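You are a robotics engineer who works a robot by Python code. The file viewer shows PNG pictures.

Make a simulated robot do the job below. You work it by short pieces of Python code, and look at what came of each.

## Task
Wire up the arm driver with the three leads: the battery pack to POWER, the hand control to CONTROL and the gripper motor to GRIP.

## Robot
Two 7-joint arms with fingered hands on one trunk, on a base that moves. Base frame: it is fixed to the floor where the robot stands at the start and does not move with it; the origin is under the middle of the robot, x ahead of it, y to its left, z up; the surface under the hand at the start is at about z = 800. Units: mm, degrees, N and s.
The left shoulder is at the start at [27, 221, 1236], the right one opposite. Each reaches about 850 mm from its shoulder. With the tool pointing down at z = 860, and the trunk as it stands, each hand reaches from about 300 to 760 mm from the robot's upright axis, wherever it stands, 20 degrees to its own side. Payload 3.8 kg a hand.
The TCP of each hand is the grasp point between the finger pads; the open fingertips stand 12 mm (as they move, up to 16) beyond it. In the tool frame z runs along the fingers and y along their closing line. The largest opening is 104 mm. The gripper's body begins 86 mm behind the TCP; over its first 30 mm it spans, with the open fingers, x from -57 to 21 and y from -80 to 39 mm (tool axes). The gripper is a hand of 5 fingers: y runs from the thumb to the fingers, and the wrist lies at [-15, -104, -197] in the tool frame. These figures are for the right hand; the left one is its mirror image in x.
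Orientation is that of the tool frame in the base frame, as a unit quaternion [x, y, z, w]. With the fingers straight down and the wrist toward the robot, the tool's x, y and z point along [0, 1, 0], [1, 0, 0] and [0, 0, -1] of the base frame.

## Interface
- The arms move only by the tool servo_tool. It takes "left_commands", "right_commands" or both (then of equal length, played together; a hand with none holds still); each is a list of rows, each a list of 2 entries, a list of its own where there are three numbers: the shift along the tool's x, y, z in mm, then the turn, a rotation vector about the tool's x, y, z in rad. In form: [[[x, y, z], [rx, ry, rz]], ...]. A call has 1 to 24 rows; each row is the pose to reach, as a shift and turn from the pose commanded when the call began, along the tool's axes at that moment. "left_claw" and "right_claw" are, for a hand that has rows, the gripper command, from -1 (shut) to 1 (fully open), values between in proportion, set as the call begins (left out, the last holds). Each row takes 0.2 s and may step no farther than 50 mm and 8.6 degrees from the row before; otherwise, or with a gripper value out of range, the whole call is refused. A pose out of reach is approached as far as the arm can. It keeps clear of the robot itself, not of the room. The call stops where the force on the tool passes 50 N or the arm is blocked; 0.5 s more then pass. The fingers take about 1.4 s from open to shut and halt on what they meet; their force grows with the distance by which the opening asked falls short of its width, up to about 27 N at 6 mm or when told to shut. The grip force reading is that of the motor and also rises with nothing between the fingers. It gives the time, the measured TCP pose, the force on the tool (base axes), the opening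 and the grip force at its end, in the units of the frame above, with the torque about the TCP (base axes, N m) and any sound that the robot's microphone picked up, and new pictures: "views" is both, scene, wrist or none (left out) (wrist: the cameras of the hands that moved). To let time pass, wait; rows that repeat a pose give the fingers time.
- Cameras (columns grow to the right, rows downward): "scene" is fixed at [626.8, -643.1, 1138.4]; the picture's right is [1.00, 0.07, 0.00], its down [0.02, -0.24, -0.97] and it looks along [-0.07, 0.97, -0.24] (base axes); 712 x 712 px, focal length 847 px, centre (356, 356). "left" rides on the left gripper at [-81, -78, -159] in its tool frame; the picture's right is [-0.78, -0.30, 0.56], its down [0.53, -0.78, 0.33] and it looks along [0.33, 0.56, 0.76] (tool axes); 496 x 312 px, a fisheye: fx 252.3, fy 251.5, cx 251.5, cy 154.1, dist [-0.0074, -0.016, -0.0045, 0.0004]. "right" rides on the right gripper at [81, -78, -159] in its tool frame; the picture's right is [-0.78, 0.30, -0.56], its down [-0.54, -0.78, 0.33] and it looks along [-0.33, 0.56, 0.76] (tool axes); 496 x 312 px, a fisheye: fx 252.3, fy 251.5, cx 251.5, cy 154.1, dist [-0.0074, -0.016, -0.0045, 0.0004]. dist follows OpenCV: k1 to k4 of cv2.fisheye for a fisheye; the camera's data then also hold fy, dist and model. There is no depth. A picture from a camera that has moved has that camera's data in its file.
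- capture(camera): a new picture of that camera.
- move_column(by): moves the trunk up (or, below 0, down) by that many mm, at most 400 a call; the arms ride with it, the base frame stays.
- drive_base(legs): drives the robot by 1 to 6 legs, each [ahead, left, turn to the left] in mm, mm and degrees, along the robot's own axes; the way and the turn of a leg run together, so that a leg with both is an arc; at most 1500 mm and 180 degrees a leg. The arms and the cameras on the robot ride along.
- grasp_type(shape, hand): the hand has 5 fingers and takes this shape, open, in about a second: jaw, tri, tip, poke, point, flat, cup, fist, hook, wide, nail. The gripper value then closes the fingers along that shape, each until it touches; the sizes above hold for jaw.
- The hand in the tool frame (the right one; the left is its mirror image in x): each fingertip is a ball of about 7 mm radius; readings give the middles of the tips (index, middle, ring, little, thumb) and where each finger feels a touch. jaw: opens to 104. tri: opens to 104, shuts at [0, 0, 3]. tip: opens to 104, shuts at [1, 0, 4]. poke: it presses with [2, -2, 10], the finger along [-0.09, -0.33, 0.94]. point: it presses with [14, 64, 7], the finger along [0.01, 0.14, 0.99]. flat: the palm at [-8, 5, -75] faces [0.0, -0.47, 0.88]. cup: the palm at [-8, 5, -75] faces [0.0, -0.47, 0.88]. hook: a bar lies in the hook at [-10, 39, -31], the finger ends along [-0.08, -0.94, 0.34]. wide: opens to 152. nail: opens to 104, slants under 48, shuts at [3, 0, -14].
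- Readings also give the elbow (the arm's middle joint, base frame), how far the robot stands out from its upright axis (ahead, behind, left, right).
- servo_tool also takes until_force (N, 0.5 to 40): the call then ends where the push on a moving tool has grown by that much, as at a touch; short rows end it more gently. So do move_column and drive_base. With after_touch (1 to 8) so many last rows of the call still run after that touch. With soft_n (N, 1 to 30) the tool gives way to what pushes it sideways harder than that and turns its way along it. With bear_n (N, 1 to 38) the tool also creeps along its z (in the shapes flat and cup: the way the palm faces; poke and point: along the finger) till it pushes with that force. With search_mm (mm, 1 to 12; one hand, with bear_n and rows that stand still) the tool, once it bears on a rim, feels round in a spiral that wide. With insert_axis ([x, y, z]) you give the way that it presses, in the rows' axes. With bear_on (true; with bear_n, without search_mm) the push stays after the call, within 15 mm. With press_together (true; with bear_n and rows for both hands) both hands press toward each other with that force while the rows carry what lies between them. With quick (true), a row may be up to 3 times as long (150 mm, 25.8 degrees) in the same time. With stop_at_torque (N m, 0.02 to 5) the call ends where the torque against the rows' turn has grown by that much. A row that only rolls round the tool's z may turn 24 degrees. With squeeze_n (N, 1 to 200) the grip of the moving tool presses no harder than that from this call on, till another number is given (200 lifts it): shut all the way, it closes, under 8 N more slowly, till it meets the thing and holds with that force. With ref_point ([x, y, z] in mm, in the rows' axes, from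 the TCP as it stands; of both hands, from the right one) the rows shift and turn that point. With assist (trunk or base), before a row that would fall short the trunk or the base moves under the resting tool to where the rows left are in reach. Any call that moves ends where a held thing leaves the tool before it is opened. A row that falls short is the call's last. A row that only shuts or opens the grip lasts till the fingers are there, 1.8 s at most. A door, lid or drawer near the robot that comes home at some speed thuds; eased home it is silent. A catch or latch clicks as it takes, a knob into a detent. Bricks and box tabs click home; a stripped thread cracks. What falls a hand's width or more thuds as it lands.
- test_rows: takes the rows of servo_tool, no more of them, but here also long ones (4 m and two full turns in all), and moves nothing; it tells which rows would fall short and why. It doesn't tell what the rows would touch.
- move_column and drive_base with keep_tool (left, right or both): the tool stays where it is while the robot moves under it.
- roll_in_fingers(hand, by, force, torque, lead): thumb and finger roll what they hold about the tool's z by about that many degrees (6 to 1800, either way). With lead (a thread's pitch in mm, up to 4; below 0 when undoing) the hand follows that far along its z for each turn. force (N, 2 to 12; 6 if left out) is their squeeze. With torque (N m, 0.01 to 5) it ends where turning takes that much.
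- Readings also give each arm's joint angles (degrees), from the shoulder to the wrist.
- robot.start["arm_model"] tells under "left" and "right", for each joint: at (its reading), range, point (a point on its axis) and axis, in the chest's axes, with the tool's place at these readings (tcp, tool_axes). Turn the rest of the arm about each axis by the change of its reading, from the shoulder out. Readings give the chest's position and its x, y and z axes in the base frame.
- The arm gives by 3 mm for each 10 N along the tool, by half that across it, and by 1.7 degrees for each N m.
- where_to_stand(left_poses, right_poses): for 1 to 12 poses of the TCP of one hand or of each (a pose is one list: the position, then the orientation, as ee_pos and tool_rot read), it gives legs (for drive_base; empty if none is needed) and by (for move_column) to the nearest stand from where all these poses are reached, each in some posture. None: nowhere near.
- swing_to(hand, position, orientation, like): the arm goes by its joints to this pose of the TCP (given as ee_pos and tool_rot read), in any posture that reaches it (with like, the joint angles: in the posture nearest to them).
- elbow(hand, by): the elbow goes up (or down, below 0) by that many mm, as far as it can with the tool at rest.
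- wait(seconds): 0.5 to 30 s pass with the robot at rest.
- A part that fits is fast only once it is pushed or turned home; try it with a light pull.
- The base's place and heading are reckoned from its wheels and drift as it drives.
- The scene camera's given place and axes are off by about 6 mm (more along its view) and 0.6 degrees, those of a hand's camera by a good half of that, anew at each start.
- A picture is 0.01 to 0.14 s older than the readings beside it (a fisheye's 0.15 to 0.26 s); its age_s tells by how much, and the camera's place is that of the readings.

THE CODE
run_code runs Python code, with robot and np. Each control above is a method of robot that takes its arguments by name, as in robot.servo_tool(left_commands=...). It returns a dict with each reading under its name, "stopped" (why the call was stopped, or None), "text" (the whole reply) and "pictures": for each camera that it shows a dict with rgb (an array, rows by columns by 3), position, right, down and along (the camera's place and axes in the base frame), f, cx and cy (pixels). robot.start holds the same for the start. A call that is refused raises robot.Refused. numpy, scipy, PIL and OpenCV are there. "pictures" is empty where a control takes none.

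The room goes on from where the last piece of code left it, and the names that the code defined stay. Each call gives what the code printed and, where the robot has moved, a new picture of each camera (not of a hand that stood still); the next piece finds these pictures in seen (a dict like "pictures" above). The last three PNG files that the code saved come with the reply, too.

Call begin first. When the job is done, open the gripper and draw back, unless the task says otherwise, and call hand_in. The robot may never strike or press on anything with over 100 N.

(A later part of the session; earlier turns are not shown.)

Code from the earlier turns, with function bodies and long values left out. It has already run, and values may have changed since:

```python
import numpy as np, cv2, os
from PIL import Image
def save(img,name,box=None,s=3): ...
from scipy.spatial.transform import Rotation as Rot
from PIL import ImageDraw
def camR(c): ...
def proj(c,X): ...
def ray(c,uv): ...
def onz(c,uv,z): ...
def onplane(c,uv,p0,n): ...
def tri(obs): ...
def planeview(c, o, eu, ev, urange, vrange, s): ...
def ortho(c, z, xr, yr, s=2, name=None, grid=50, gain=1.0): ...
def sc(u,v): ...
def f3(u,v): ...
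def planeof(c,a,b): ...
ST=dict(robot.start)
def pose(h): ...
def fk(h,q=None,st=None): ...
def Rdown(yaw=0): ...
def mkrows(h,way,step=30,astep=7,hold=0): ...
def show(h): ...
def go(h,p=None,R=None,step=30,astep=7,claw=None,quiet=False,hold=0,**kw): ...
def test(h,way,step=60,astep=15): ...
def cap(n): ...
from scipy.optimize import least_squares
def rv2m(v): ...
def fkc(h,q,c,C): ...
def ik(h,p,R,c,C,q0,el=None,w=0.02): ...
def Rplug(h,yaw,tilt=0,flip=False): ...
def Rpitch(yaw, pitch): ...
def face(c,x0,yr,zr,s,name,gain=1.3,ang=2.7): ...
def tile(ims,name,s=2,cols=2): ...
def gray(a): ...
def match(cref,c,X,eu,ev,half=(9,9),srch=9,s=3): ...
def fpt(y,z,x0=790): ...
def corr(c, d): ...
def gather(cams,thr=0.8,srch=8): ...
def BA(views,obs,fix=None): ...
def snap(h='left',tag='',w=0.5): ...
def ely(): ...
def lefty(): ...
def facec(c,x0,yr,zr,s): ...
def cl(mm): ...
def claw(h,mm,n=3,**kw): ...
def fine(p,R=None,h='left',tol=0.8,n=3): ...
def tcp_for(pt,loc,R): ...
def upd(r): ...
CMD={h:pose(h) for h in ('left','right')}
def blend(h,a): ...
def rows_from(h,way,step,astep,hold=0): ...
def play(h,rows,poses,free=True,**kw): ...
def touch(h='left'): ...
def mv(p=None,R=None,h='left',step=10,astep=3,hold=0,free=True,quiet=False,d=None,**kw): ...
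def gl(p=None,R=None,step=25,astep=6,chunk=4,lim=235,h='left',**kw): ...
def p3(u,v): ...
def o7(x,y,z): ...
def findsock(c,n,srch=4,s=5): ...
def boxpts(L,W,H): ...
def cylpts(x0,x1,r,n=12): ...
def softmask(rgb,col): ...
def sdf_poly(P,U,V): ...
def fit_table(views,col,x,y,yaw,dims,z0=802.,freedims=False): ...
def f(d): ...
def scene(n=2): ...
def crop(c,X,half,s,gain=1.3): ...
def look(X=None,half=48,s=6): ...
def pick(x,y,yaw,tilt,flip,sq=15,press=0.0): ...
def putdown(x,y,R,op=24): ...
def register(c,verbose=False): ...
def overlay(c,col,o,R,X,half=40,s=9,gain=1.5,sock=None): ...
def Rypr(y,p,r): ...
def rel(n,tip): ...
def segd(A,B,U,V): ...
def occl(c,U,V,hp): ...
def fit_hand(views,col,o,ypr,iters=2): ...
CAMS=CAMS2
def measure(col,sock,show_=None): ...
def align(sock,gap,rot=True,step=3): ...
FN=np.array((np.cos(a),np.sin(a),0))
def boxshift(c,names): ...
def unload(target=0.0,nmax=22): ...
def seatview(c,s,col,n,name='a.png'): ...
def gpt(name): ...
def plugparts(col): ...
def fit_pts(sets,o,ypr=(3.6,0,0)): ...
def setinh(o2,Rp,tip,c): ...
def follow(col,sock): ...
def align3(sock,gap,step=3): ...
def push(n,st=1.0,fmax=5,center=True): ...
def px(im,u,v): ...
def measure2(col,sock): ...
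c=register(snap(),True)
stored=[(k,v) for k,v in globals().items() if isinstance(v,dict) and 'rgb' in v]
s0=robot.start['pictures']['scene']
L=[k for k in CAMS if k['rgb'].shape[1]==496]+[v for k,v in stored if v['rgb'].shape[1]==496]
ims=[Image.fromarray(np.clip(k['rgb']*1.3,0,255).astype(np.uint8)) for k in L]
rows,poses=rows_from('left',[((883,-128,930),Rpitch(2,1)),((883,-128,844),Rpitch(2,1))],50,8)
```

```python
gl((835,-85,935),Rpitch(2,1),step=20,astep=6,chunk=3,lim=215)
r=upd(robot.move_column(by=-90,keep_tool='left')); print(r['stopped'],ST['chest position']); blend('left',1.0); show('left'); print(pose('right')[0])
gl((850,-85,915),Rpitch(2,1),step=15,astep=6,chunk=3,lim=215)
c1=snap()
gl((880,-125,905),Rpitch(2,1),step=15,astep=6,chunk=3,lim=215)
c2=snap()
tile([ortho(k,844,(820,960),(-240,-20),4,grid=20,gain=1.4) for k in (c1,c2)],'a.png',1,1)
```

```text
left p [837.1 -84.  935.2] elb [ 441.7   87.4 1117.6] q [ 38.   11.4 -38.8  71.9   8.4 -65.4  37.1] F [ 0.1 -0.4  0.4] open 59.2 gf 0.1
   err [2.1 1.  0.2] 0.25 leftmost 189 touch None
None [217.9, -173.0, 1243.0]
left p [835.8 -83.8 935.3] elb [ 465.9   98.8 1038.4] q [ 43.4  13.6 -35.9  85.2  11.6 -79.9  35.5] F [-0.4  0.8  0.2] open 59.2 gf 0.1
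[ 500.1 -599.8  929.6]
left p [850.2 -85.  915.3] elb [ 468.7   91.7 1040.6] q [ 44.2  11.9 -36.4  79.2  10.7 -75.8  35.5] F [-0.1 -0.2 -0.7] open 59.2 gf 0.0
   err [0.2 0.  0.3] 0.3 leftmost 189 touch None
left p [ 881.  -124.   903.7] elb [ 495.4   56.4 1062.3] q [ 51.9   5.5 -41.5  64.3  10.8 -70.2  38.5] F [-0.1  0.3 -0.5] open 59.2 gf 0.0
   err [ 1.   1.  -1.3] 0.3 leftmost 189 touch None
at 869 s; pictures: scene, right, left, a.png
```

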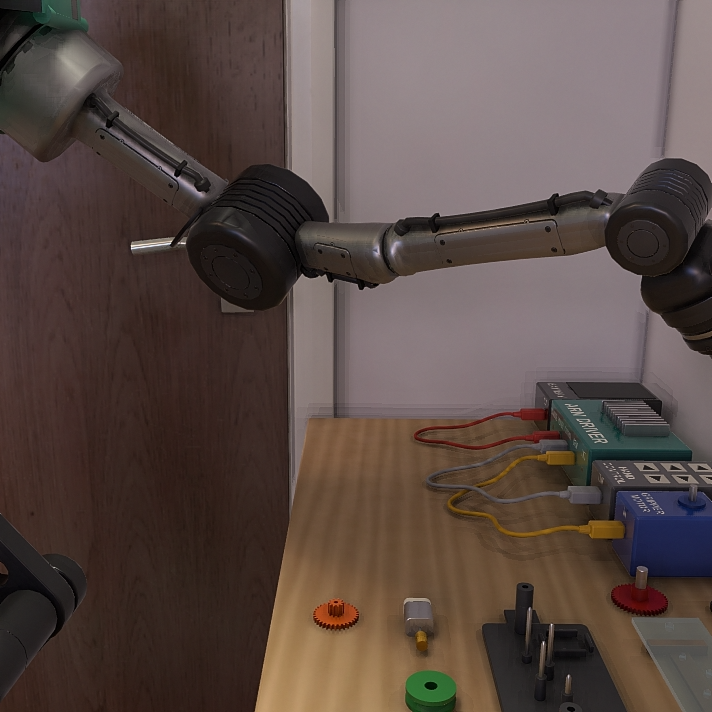

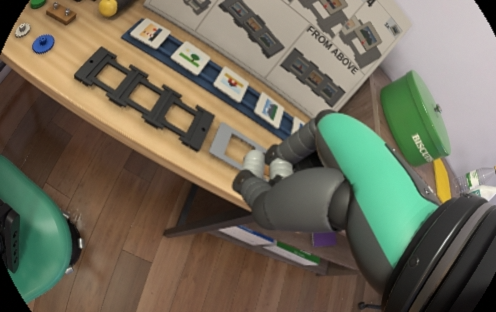

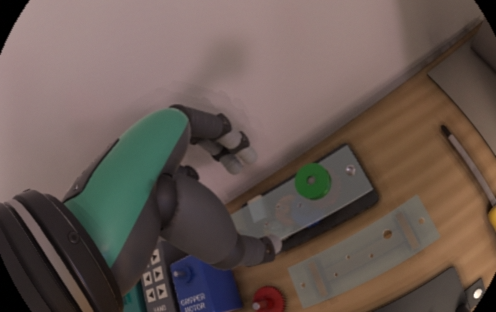

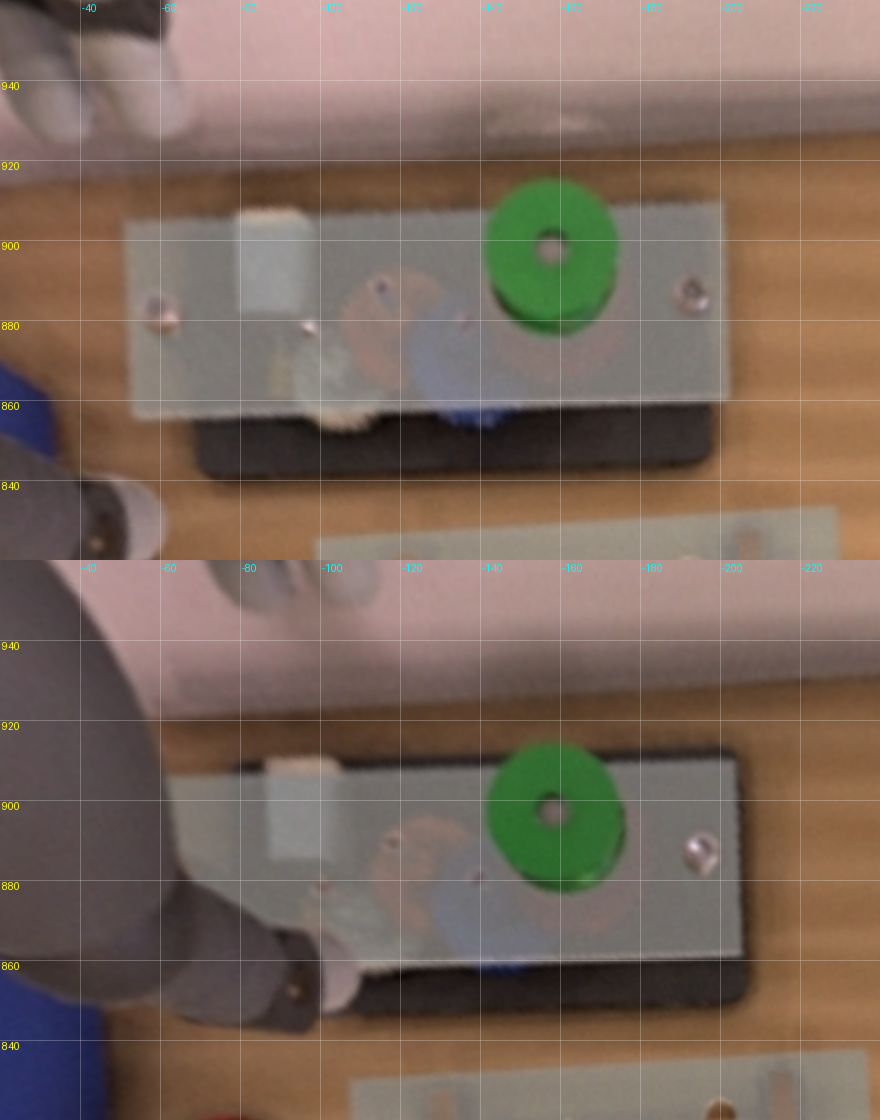

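```python
claw('left',57)
Rg=Rpitch(2,1)
mv((882.5,-126,870),Rg,step=6,hold=1,until_force=3)
mv((882.5,-126,844),Rg,step=3,hold=2,until_force=2)
c=snap(); ortho(c,844,(820,960),(-240,-20),4,grid=20,gain=1.4).save('a.png')
print(touch())
```

```text
claw 57 open 57.0 gf 0.1 tips [[-8.0, 36.2, 3.8], [9.3, 35.6, 3.9], [25.5, -7.6, -56.5], [35.6, -8.5, -61.7], [0.7, -35.8, 2.8]] []
mv -> [ 882.3 -125.   869. ] err [-0.2  1.  -1. ] 0.3 F [ 0.2  0.2 -0.4] el 48.2 op 56.8 touch None
mv -> [ 882.  -125.3  844.8] err [-0.5  0.7  0.8] 0.3 F [-0.1 -0.1  0.2] el 46.4 op 56.8 touch None
None
at 874 s; pictures: scene, left, a.png
```

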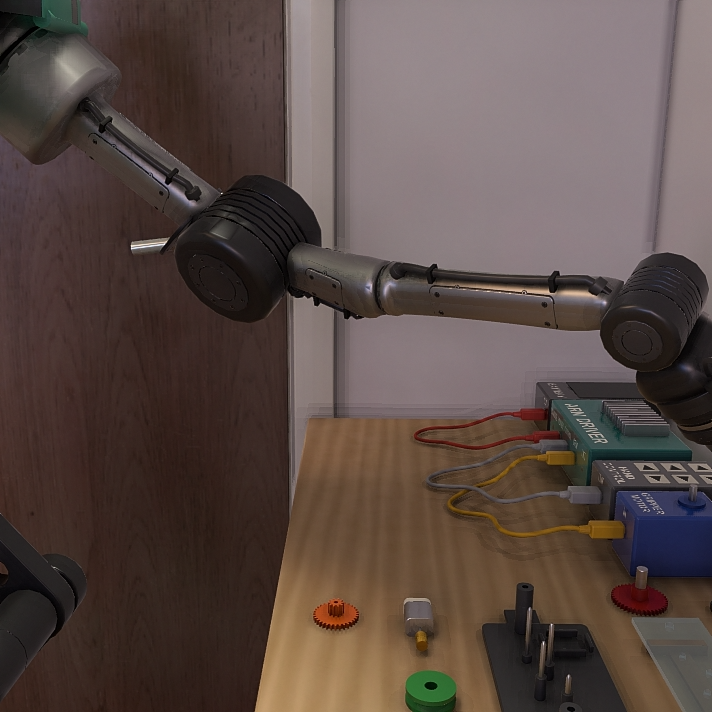

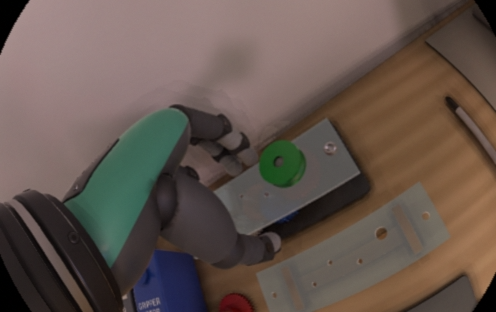

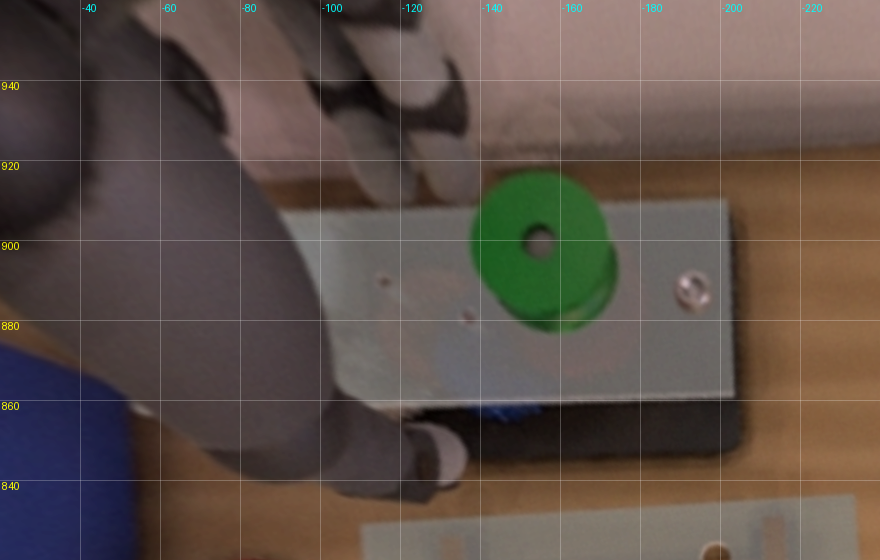

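```python
mv((883.8,-123.5,839),Rg,step=2,hold=2,until_force=2)
claw('left',None,n=6,squeeze_n=12)
r=upd(robot.wait(seconds=1.5)); print(r['left_mean force'] if 'left_mean force' in r else r['text'][:300],touch(),ST['left_opening'],ST['left_grasp_force'])
c1=snap()
mv(d=(0,0,10),step=2,hold=3)
r=upd(robot.wait(seconds=3)); print(r.get('left_mean force'),touch(),ST['left_opening'],ST['left_grasp_force'],ST['left_fingertips'])
c2=snap()
tile([crop(k,pose('left')[0],90,4) for k in (c1,c2)],'a.png',1,2)
```

```text
mv -> [ 882.9 -122.8  838.8] err [-0.9  0.7 -0.2] 0.3 F [-0.1 -0.  -0. ] el 43.8 op 56.8 touch None
claw None open 32.8 gf 11.6 tips [[-8.1, 22.4, 3.7], [9.1, 20.3, 2.5], [24.9, -5.3, -66.1], [36.8, -6.2, -71.2], [0.1, -23.3, 1.7]] [('left_touch', [[-8.2, 25.8, -9.0], [7.9, 17.9, 0.8], None, None, [-1.0, -22.5, -5.5]])]
[0.02, 0.0, 0.17] [[-9.7, 26.2, -9.9], [8.4, 17.7, 0.0], None, None, [0.4, -22.0, -4.9]] 32.8 12.0
mv -> [ 882.8 -123.6  849.6] err [-0.8 -0.2  0.6] 0.2 F [ 0.1 -0.3 -1.8] el 45.0 op 33.5 touch [[-9.0, 25.1, -9.2], [8.0, 18.0, -0.4], None, None, [0.4, -21.9, -4.4]]
[-0.12, -0.09, -1.8] [[-9.3, 25.3, -8.9], [8.6, 18.5, -0.5], None, None, [-1.2, -21.9, -5.0]] 31.3 11.6 [[-9.4, 22.8, 3.8], [8.6, 19.8, 4.4], [25.0, -3.8, -65.9], [36.8, -6.2, -71.2], [-0.4, -23.4, 2.7]]
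at 885 s; pictures: scene, left, a.png
```

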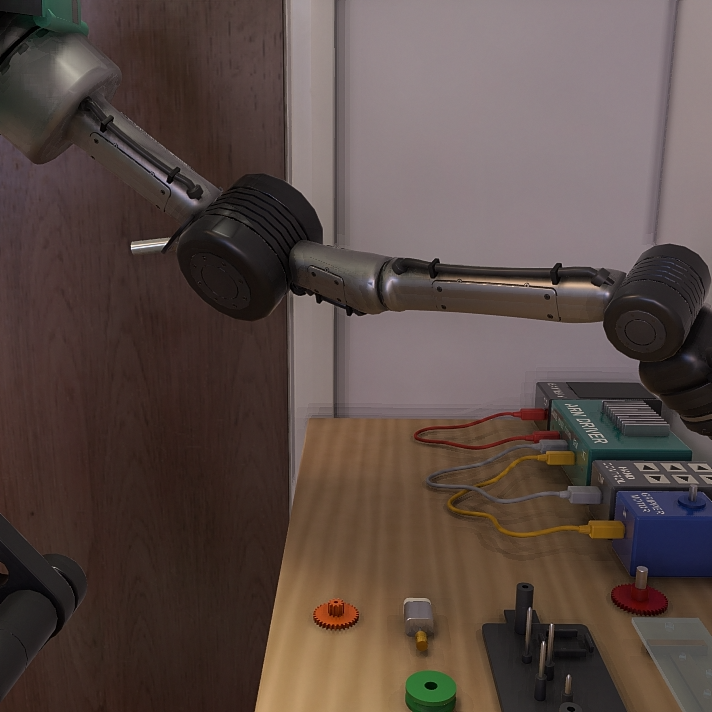

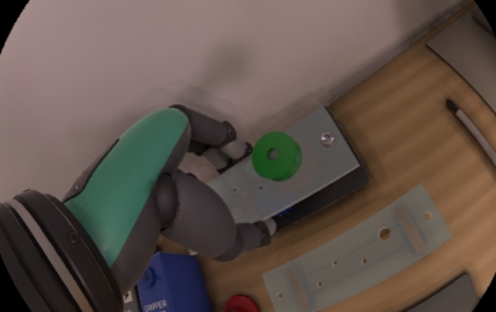

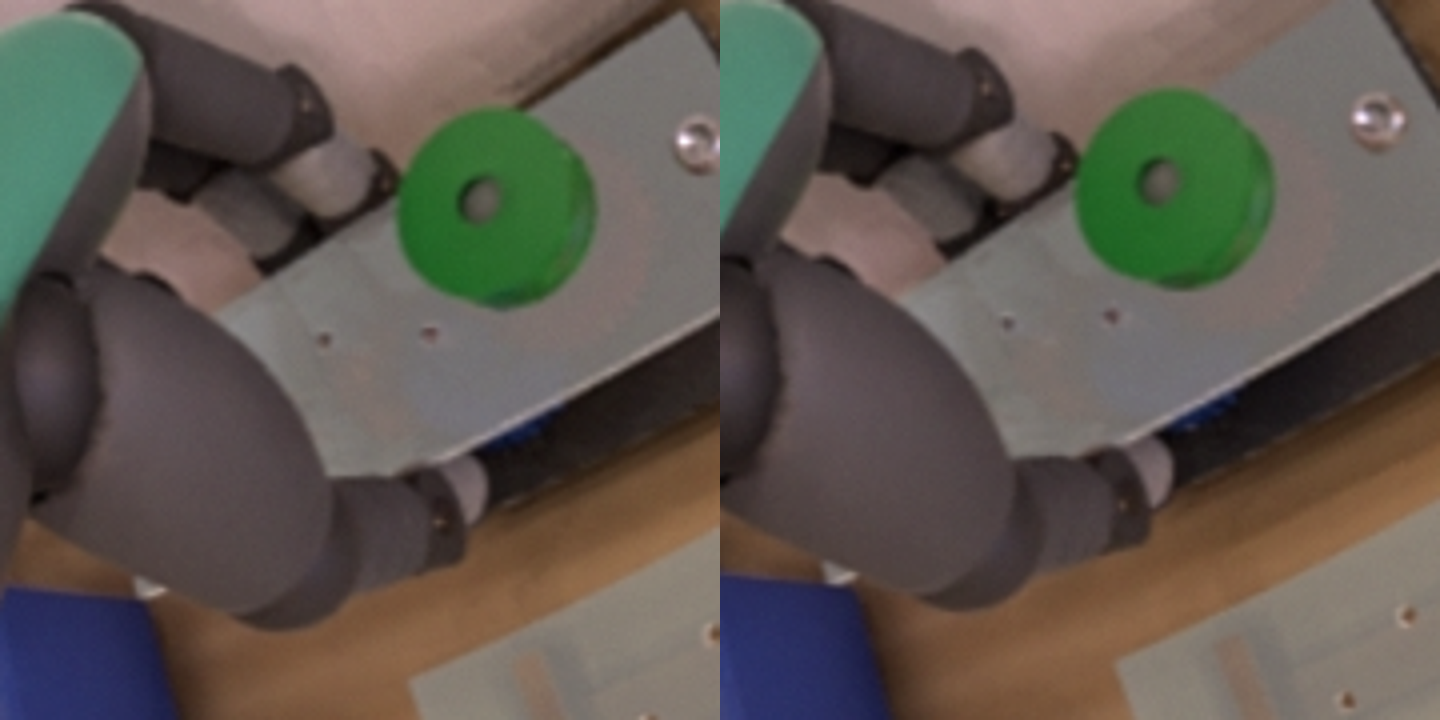

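```python
gl((880,-124,925),Rg,step=8,chunk=6,lim=215)
gl((770,-115,925),Rg,step=12,chunk=5,lim=215)
r=upd(robot.move_column(by=90,keep_tool='left')); print(r['stopped'],ST['chest position']); blend('left',1.0); show('left'); print(touch())
gl((700,-20,920),Rpitch(3.4,1),step=12,chunk=4,lim=215)
```

```text
left p [ 881.5 -124.5  925. ] elb [ 498.1   57.9 1067.3] q [ 53.3   6.1 -41.2  66.3  12.2 -72.8  37.5] F [ 0.  -0.4 -1.4] open 31.4 gf 11.9
   err [ 1.5 -0.5  0. ] 0.25 leftmost 189 touch [[-9.0, 25.1, -8.6], [8.3, 18.9, 0.0], None, None, [0.2, -21.2, -5.4]]
left p [ 770.2 -114.1  924.5] elb [ 439.8  118.3 1020.7] q [ 38.6  18.1 -43.8  99.5  10.1 -86.   46.5] F [-0.5  0.1 -2.7] open 31.3 gf 11.7
   err [ 0.2  0.9 -0.5] 0.45 leftmost 191 touch [[-8.9, 26.3, -9.1], [7.7, 19.8, 0.4], None, None, [-0.5, -21.3, -5.7]]
None [205.4, -173.5, 1332.4]
left p [ 770.2 -114.2  924.1] elb [ 416.1  111.7 1103.3] q [ 32.9  17.2 -48.   87.1   6.5 -71.7  49.5] F [ 0.5 -0.2 -1.4] open 30.6 gf 12.3
[[-8.8, 24.7, -9.1], [8.4, 17.2, 1.3], None, None, [-1.5, -22.4, -4.7]]
left p [700.9 -20.9 920.8] elb [ 343.6  207.1 1104.7] q [ 19.   36.3 -42.1 108.1  10.4 -70.7  51.3] F [ 0.1 -0.9 -1.8] open 30.5 gf 12.1
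   err [ 0.9 -0.9  0.8] 0.21 leftmost 282 touch [[-10.7, 24.7, -8.9], [6.6, 17.5, -0.7], None, None, [0.4, -22.4, -6.1]]
at 897 s; pictures: scene, right, left
```

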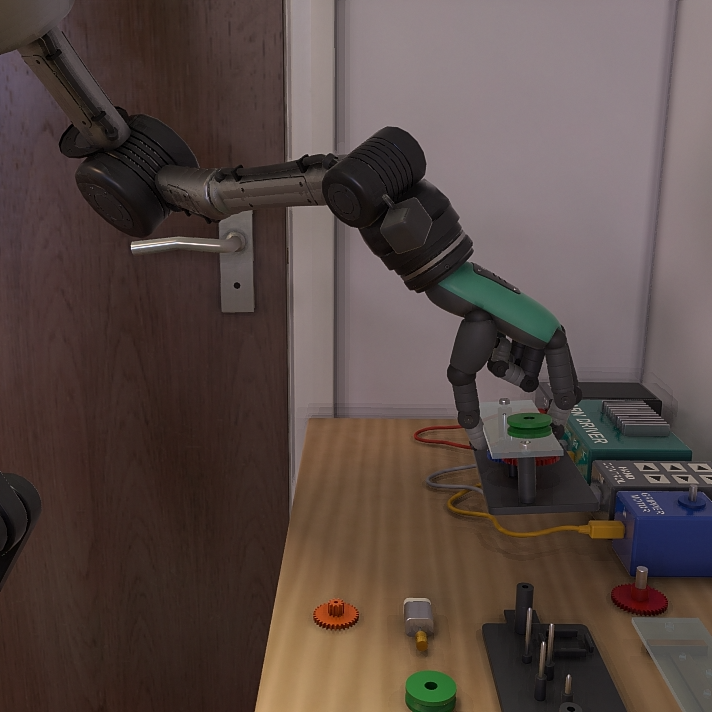

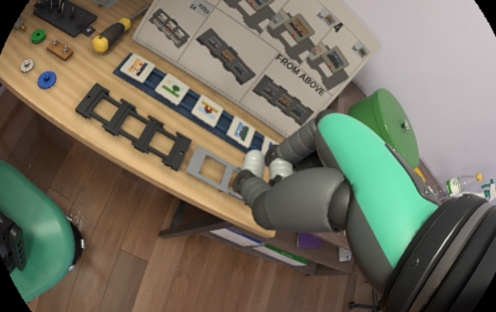

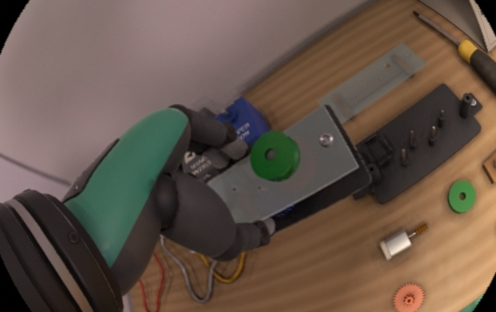

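```python
upd(robot.elbow(hand='left',by=-40)); show('left')
gl((640,60,900),Rpitch(3.4,1),step=12,chunk=3,lim=200)
gl((585,124,880),Rpitch(3.4,1),step=12,chunk=3,lim=200)
gl((585,124,865),Rpitch(3.4,1),step=6,chunk=3,lim=200,until_force=3)
c=snap(); s=scene(3)
def gbpts(cx,cy,cz,R):   # cover top centre
    cov=R.apply(np.array([[24,75,0],[24,-75,0],[-24,-75,0],[-24,75,0.]]))+[cx,cy,cz]
    bas=R.apply(np.array([[38,75,0],[38,-75,0],[-38,-75,0],[-38,75,0.]])+[8.7,-2,-39.5])+[cx,cy,cz]
    return cov,bas
def gbov(k,cx,cy,cz,R,half=110,sc=4):
    im=crop(k,(cx,cy,cz-15),half,sc); d=ImageDraw.Draw(im); o=im.info['o']
    for P,col in zip(gbpts(cx,cy,cz,R),('cyan','magenta')):
        Q=np.vstack([np.linspace(P[i],P[(i+1)%4],8) for i in range(4)])
        uv=(proj(k,Q)+0.5-o[:2])*o[2]; d.line([tuple(x) for x in uv],fill=col)
    return im
p=pose('left')[0]
tile([gbov(k,p[0],p[1]-4.5,p[2]+7,Rypr(3.4,0,0)) for k in (c,s)],'a.png',1,2)
```

```text
left p [700.6 -21.  920.6] elb [ 313.5  157.2 1068.1] q [  9.4  24.4 -28.2 108.1   3.7 -72.4  37.6] F [ 0.  -1.  -1.6] open 30.5 gf 11.9
   elbow lowered 219.4 -> 142.9
left p [640.3  60.4 900.5] elb [ 214.6  142.9 1059. ] q [-12.4  18.9  -5.9 117.7   5.7 -65.5  18.7] F [ 0.1  0.4 -2.6] open 31.2 gf 12.7
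   err [0.3 0.4 0.5] 0.18 leftmost 203 touch [[-9.0, 25.6, -8.9], [7.7, 18.9, -0.2], None, None, [-0.7, -22.1, -7.2]]
left p [584.3 124.7 879.9] elb [ 145.9  173.3 1086.1] q [-27.2  25.1   4.4 121.3  14.9 -55.6  15.2] F [-0.1 -1.  -1. ] open 31.2 gf 11.7
   err [-0.7  0.7 -0.1] 0.18 leftmost 240 touch [[-9.0, 25.2, -7.3], [7.8, 17.8, 0.1], None, None, [-0.2, -22.0, -7.6]]
left p [584.7 124.6 864.5] elb [ 146.   165.5 1084.3] q [-26.8  24.1   3.5 118.8  13.7 -53.6  15.3] F [-0.2  0.6 -2. ] open 31.2 gf 12.2
   err [-0.3  0.6 -0.5] 0.41 leftmost 234 touch [[-8.8, 25.2, -8.6], [7.4, 18.5, 0.0], None, None, [0.0, -22.2, -6.7]]
at 907 s; pictures: scene, left, a.png
```

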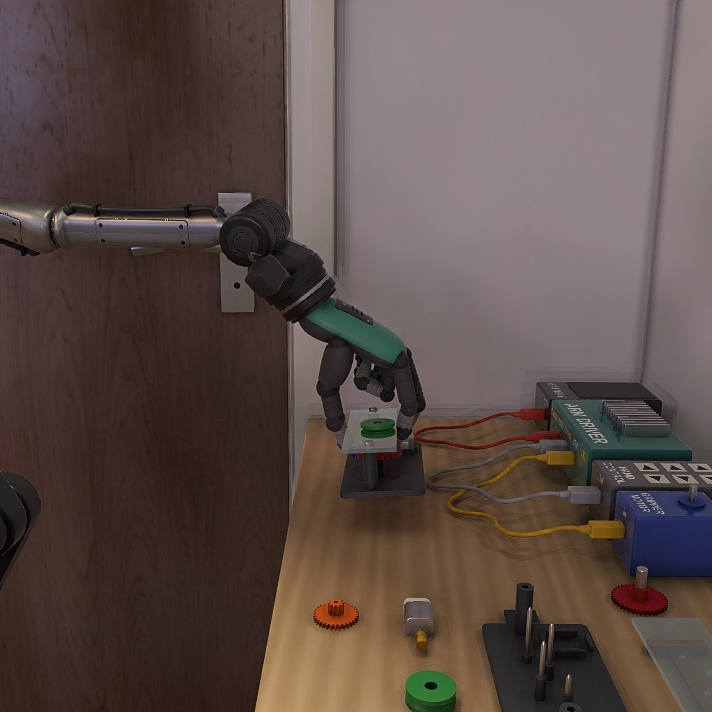

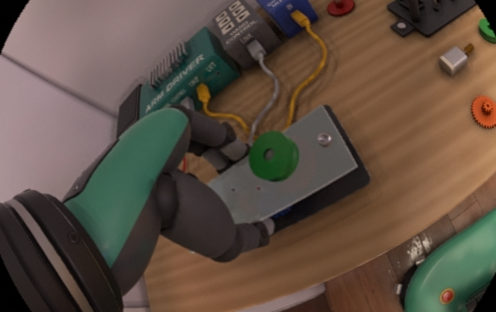

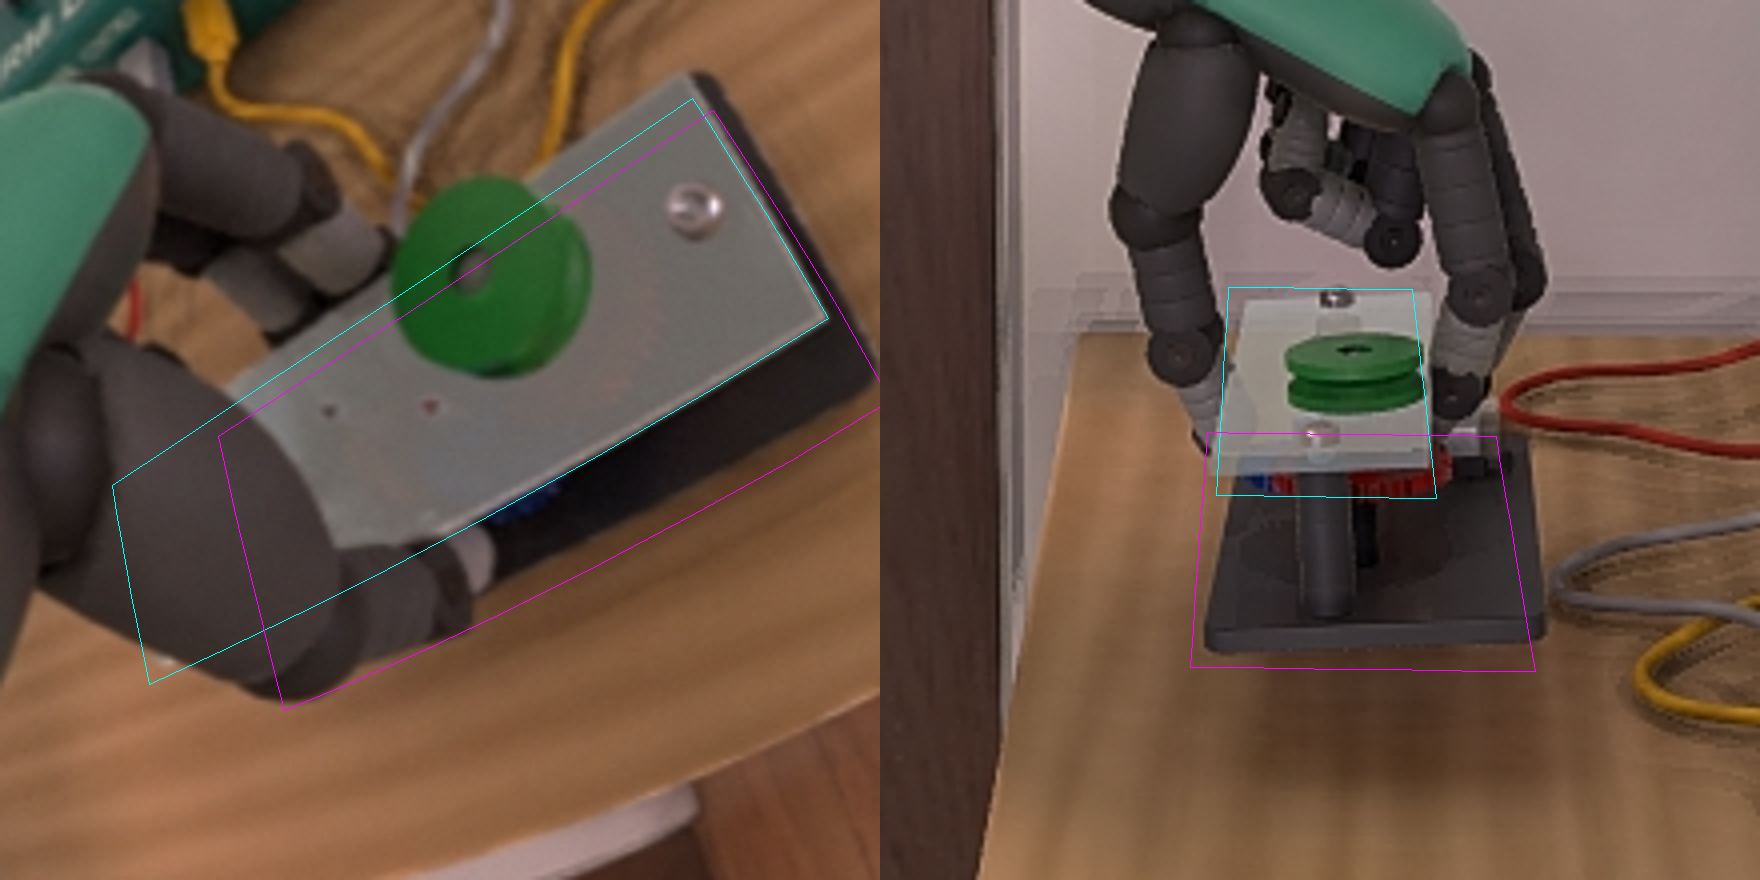

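```python
p=pose('left')[0]; X0=(p[0],p[1]-4.5,p[2]+7)
ic=gbov(c,*X0,Rypr(3.4,0,0)); is_=gbov(s,*X0,Rypr(3.4,0,0))
obs=[(s,px(is_,1210-880,458),[-24,-75,0]),(s,px(is_,1428-880,450),[24,-75,0]),(s,px(is_,1243-880,300),[-24,75,0]),(s,px(is_,1432-880,294),[24,75,0]),
     (s,px(is_,1205-880,631),[-29.3,-76,-39.5]),(s,px(is_,1547-880,617),[46.7,-76,-39.5]),(c,px(ic,688,73),[24,-75,0]),(c,px(ic,823,311),[-24,-75,0])]
def f(x):
    R=Rot.from_rotvec(x[3:]); return np.concatenate([proj(k,R.apply(L)+x[:3])-uv for k,uv,L in obs])
sol=least_squares(f,list(X0)+[0,0,0.05],x_scale=[1,1,1,.01,.01,.01]); print(sol.x[:3],np.degrees(sol.x[3:]),sol.fun.round(1))
Rb=Rot.from_rotvec(sol.x[3:]); dR=Rot.from_euler('z',3.4,degrees=True)*Rb.inv()
pc,Rc=CMD['left']; tgt=np.array([586,124,862.])
mv(tgt+dR.apply(pc-sol.x[:3]),dR*Rc,step=3,astep=1.5,hold=2,until_force=2)
c=snap(); s=scene(3)
tile([gbov(k,*tgt,Rypr(3.4,0,0)) for k in (c,s)],'a.png',1,2)
```

```text
[586.2 119.2 875.9] [-4.5 -4.9  1.2] [-0.4  0.6  0.2 -0.4  0.8  0.4 -0.5 -0.7 -2.   1.5 -0.7  0.6 -1.9 -1.7 -0.   0.1]
mv -> [583.2 128.8 850.8] err [-0.4 -0.8 -0.8] 0.2 F [-0.1  0.7 -2.1] el 161.2 op 31.2 touch [[-9.4, 24.9, -8.3], [7.8, 18.5, 0.0], None, None, [0.1, -21.4, -6.7]]
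at 909 s; pictures: scene, left, a.png
```

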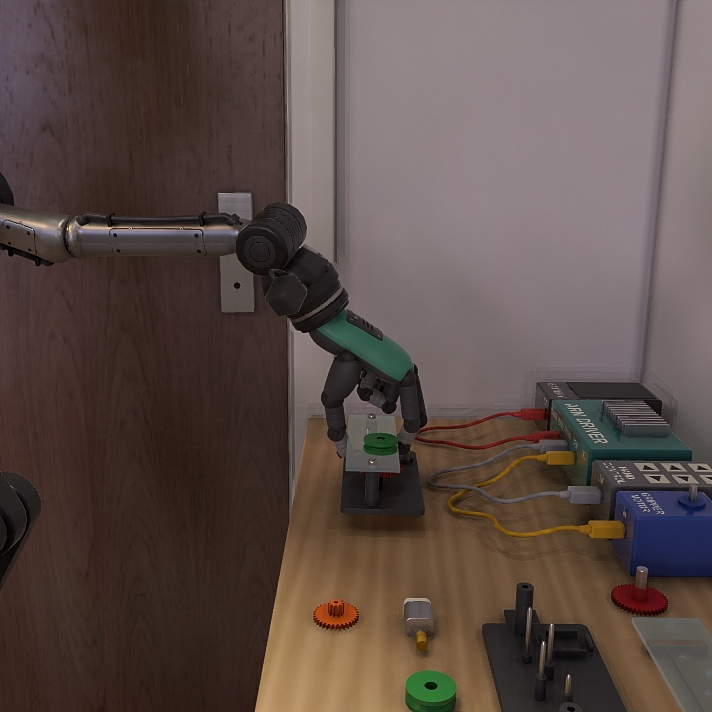

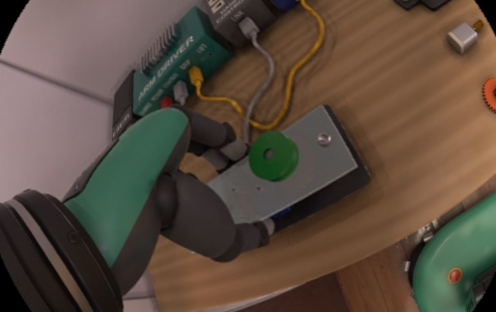

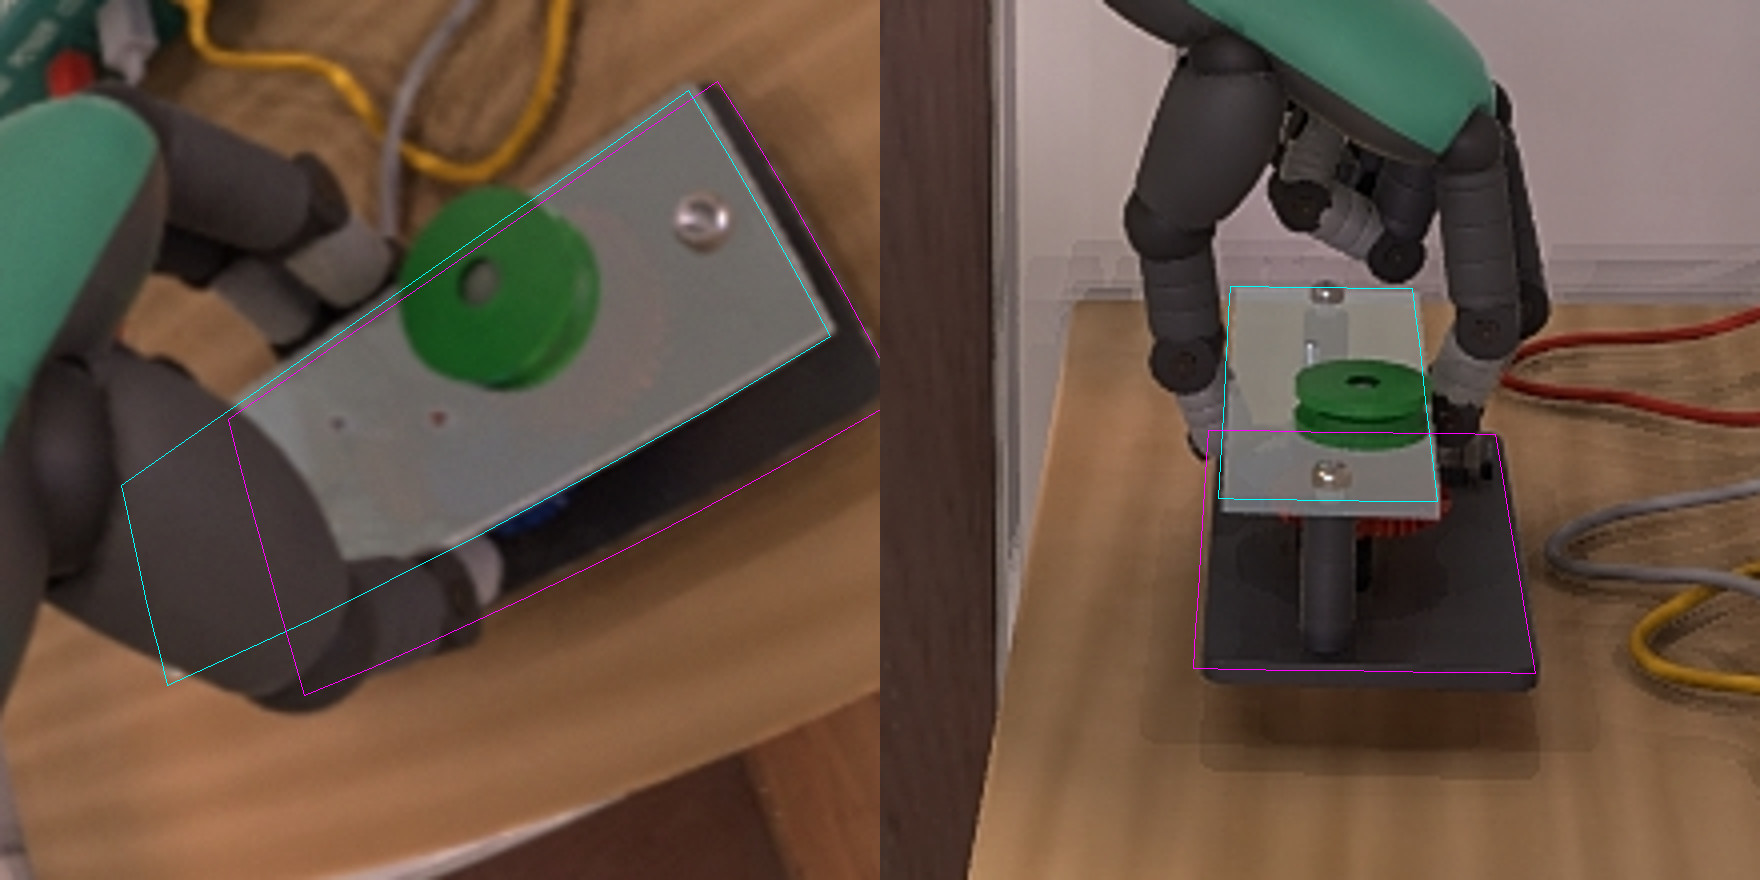

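```python
mv(d=(0,0,-12),step=3,hold=1,free=False)
for i in range(9):
    r=mv(d=(0,0,-1.0),step=1,hold=3,free=False,quiet=True); F=np.array(r['left_mean force']); print(pose('left')[0],F)
    if F[2]>-0.5: break
ims=[]
for k in range(2):
    mv(d=FN*20,step=2.5,hold=3,free=False,until_force=3)
    c=snap(); s=scene(2); ims+=[crop(c,(700,120,815),110,4),crop(s,(700,120,815),110,4)]
tile(ims,'a.png',1,2)
```

```text
mv -> [583.  130.1 838.1] err [-0.5  0.6 -1.3] 0.1 F [ 0.8 -0.6 -1.8] el 160.1 op 31.1 touch [[-9.0, 24.6, -7.6], [7.9, 19.6, 0.1], None, None, [-0.1, -22.2, -6.9]]
[583.8 128.5 838.5] [ 0.1 -0.1 -2.1]
[581.7 129.2 837.2] [-0.1  0.1 -1.7]
[583.5 130.4 836. ] [-0.   0.1 -1.8]
[583.6 129.5 835.5] [ 0.1  0.  -2. ]
[584.7 129.2 833.5] [-0.1  0.  -2. ]
[584.  128.  833.6] [-0.2  0.1 -0.7]
[584.1 127.8 833.7] [-0.2 -0.   0.7]
mv -> [603.3 130.2 833.1] err [-0.2 -0.5  0.7] 0.2 F [-0.8  0.3  0.6] el 158.2 op 30.8 touch [[-8.0, 24.9, -11.0], [7.4, 15.4, 2.4], None, None, [1.1, -23.3, -8.4]]
mv -> [624.2 131.6 834. ] err [ 0.7 -0.4  1.6] 0.3 F [-1.9 -0.2  2.8] el 155.3 op 30.1 touch [[-9.5, 24.8, -11.6], [6.5, 15.6, 6.6], None, None, [0.2, -22.9, -9.1]]
at 923 s; pictures: scene, left, a.png
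```

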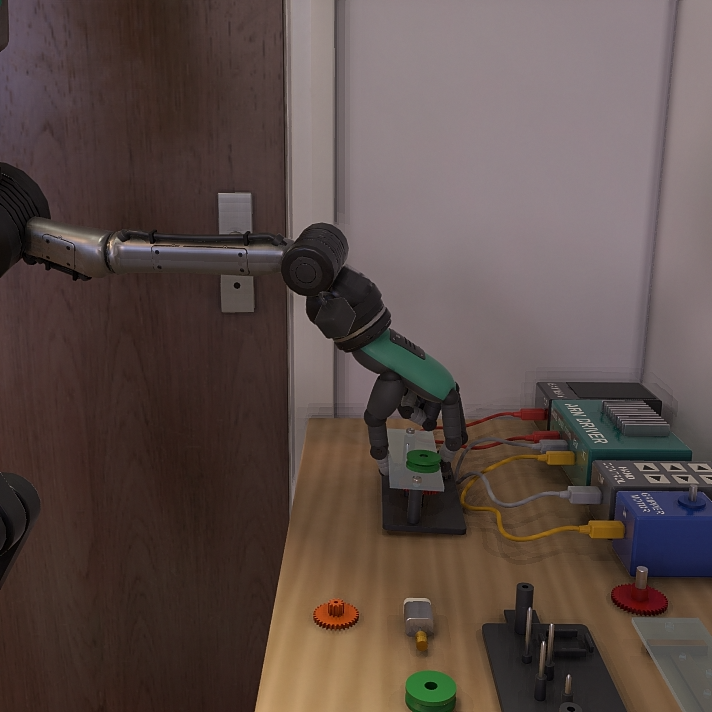

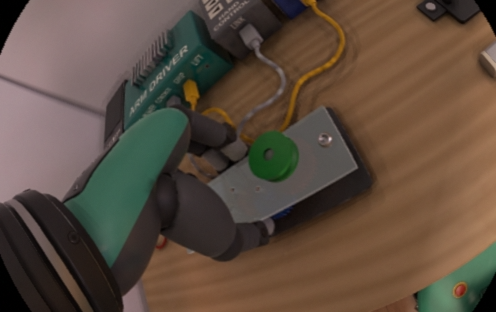

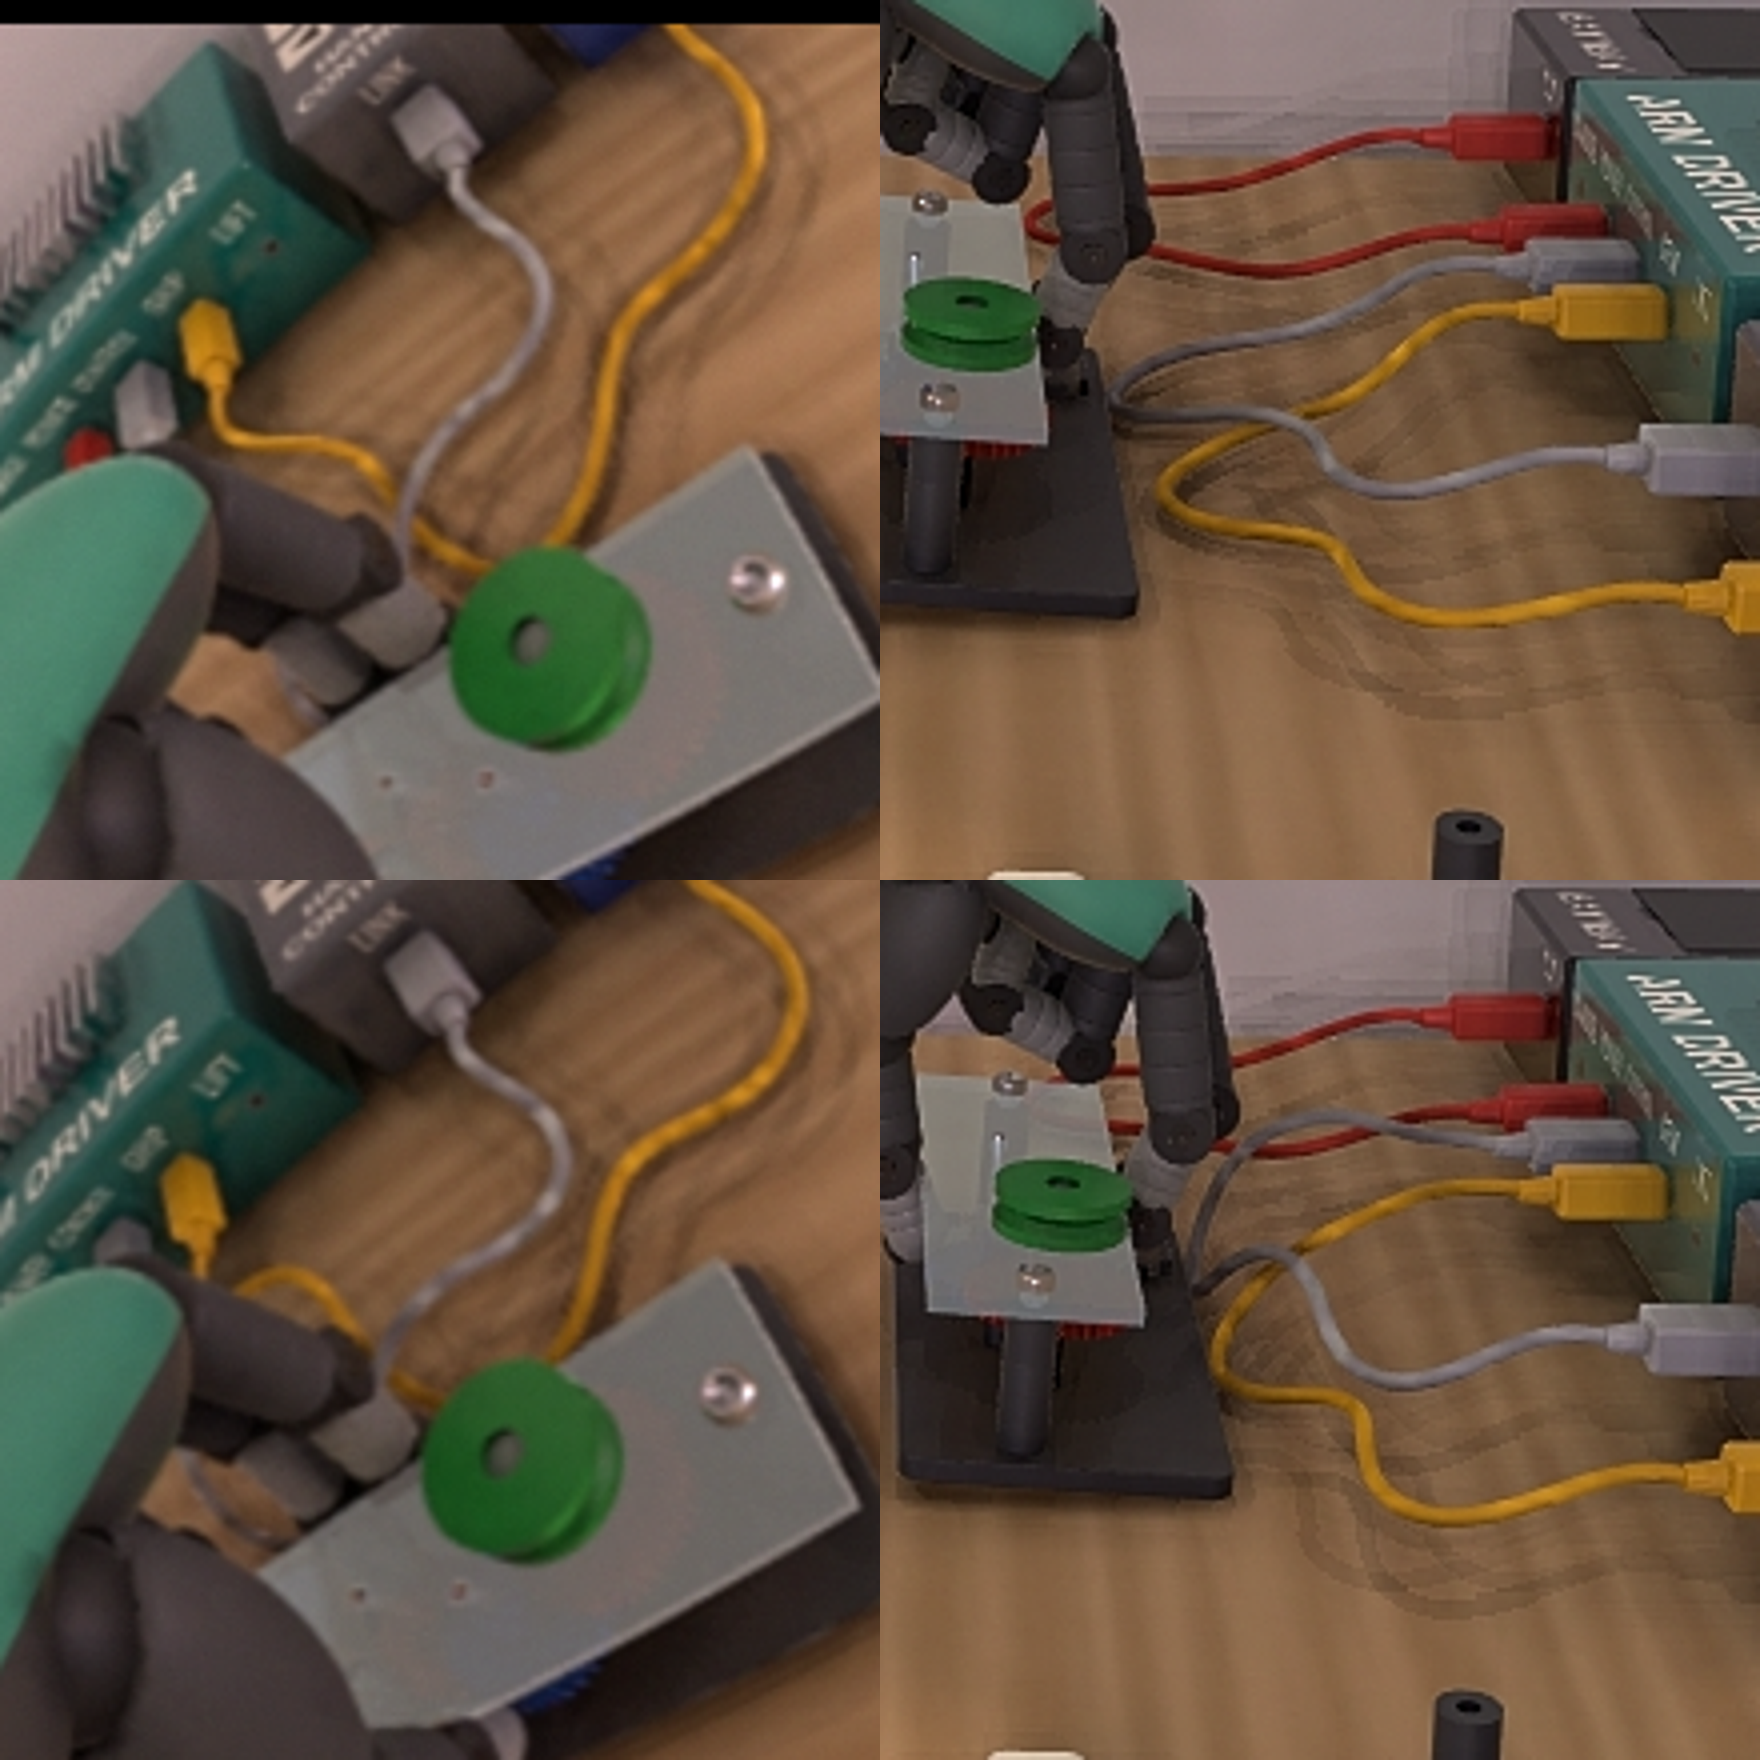

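```python
mv(d=(0,0,0.9),step=1,hold=2,free=False)
mv(d=FN*25,step=2.5,hold=3,free=False,until_force=3)
c=snap(); s=scene(2); ims=[crop(c,(700,120,815),110,4),crop(s,(700,120,815),110,4)]
tile(ims,'a.png',1,2)
```

```text
mv -> [624.  131.5 834.3] err [ 0.5 -0.5  1. ] 0.3 F [-0.6  0.2  1.4] el 155.3 op 30.2 touch [[-9.2, 25.2, -10.2], [5.6, 16.4, 5.9], None, None, [0.5, -23.1, -8.9]]
mv -> [648.8 133.1 834.7] err [ 0.4 -0.4  1.4] 0.3 F [-0.9 -0.1  0.1] el 155.2 op 30.0 touch [[-8.2, 24.7, -10.2], [6.0, 16.5, 5.6], None, None, [0.2, -22.8, -8.7]]
at 927 s; pictures: scene, left, a.png
```

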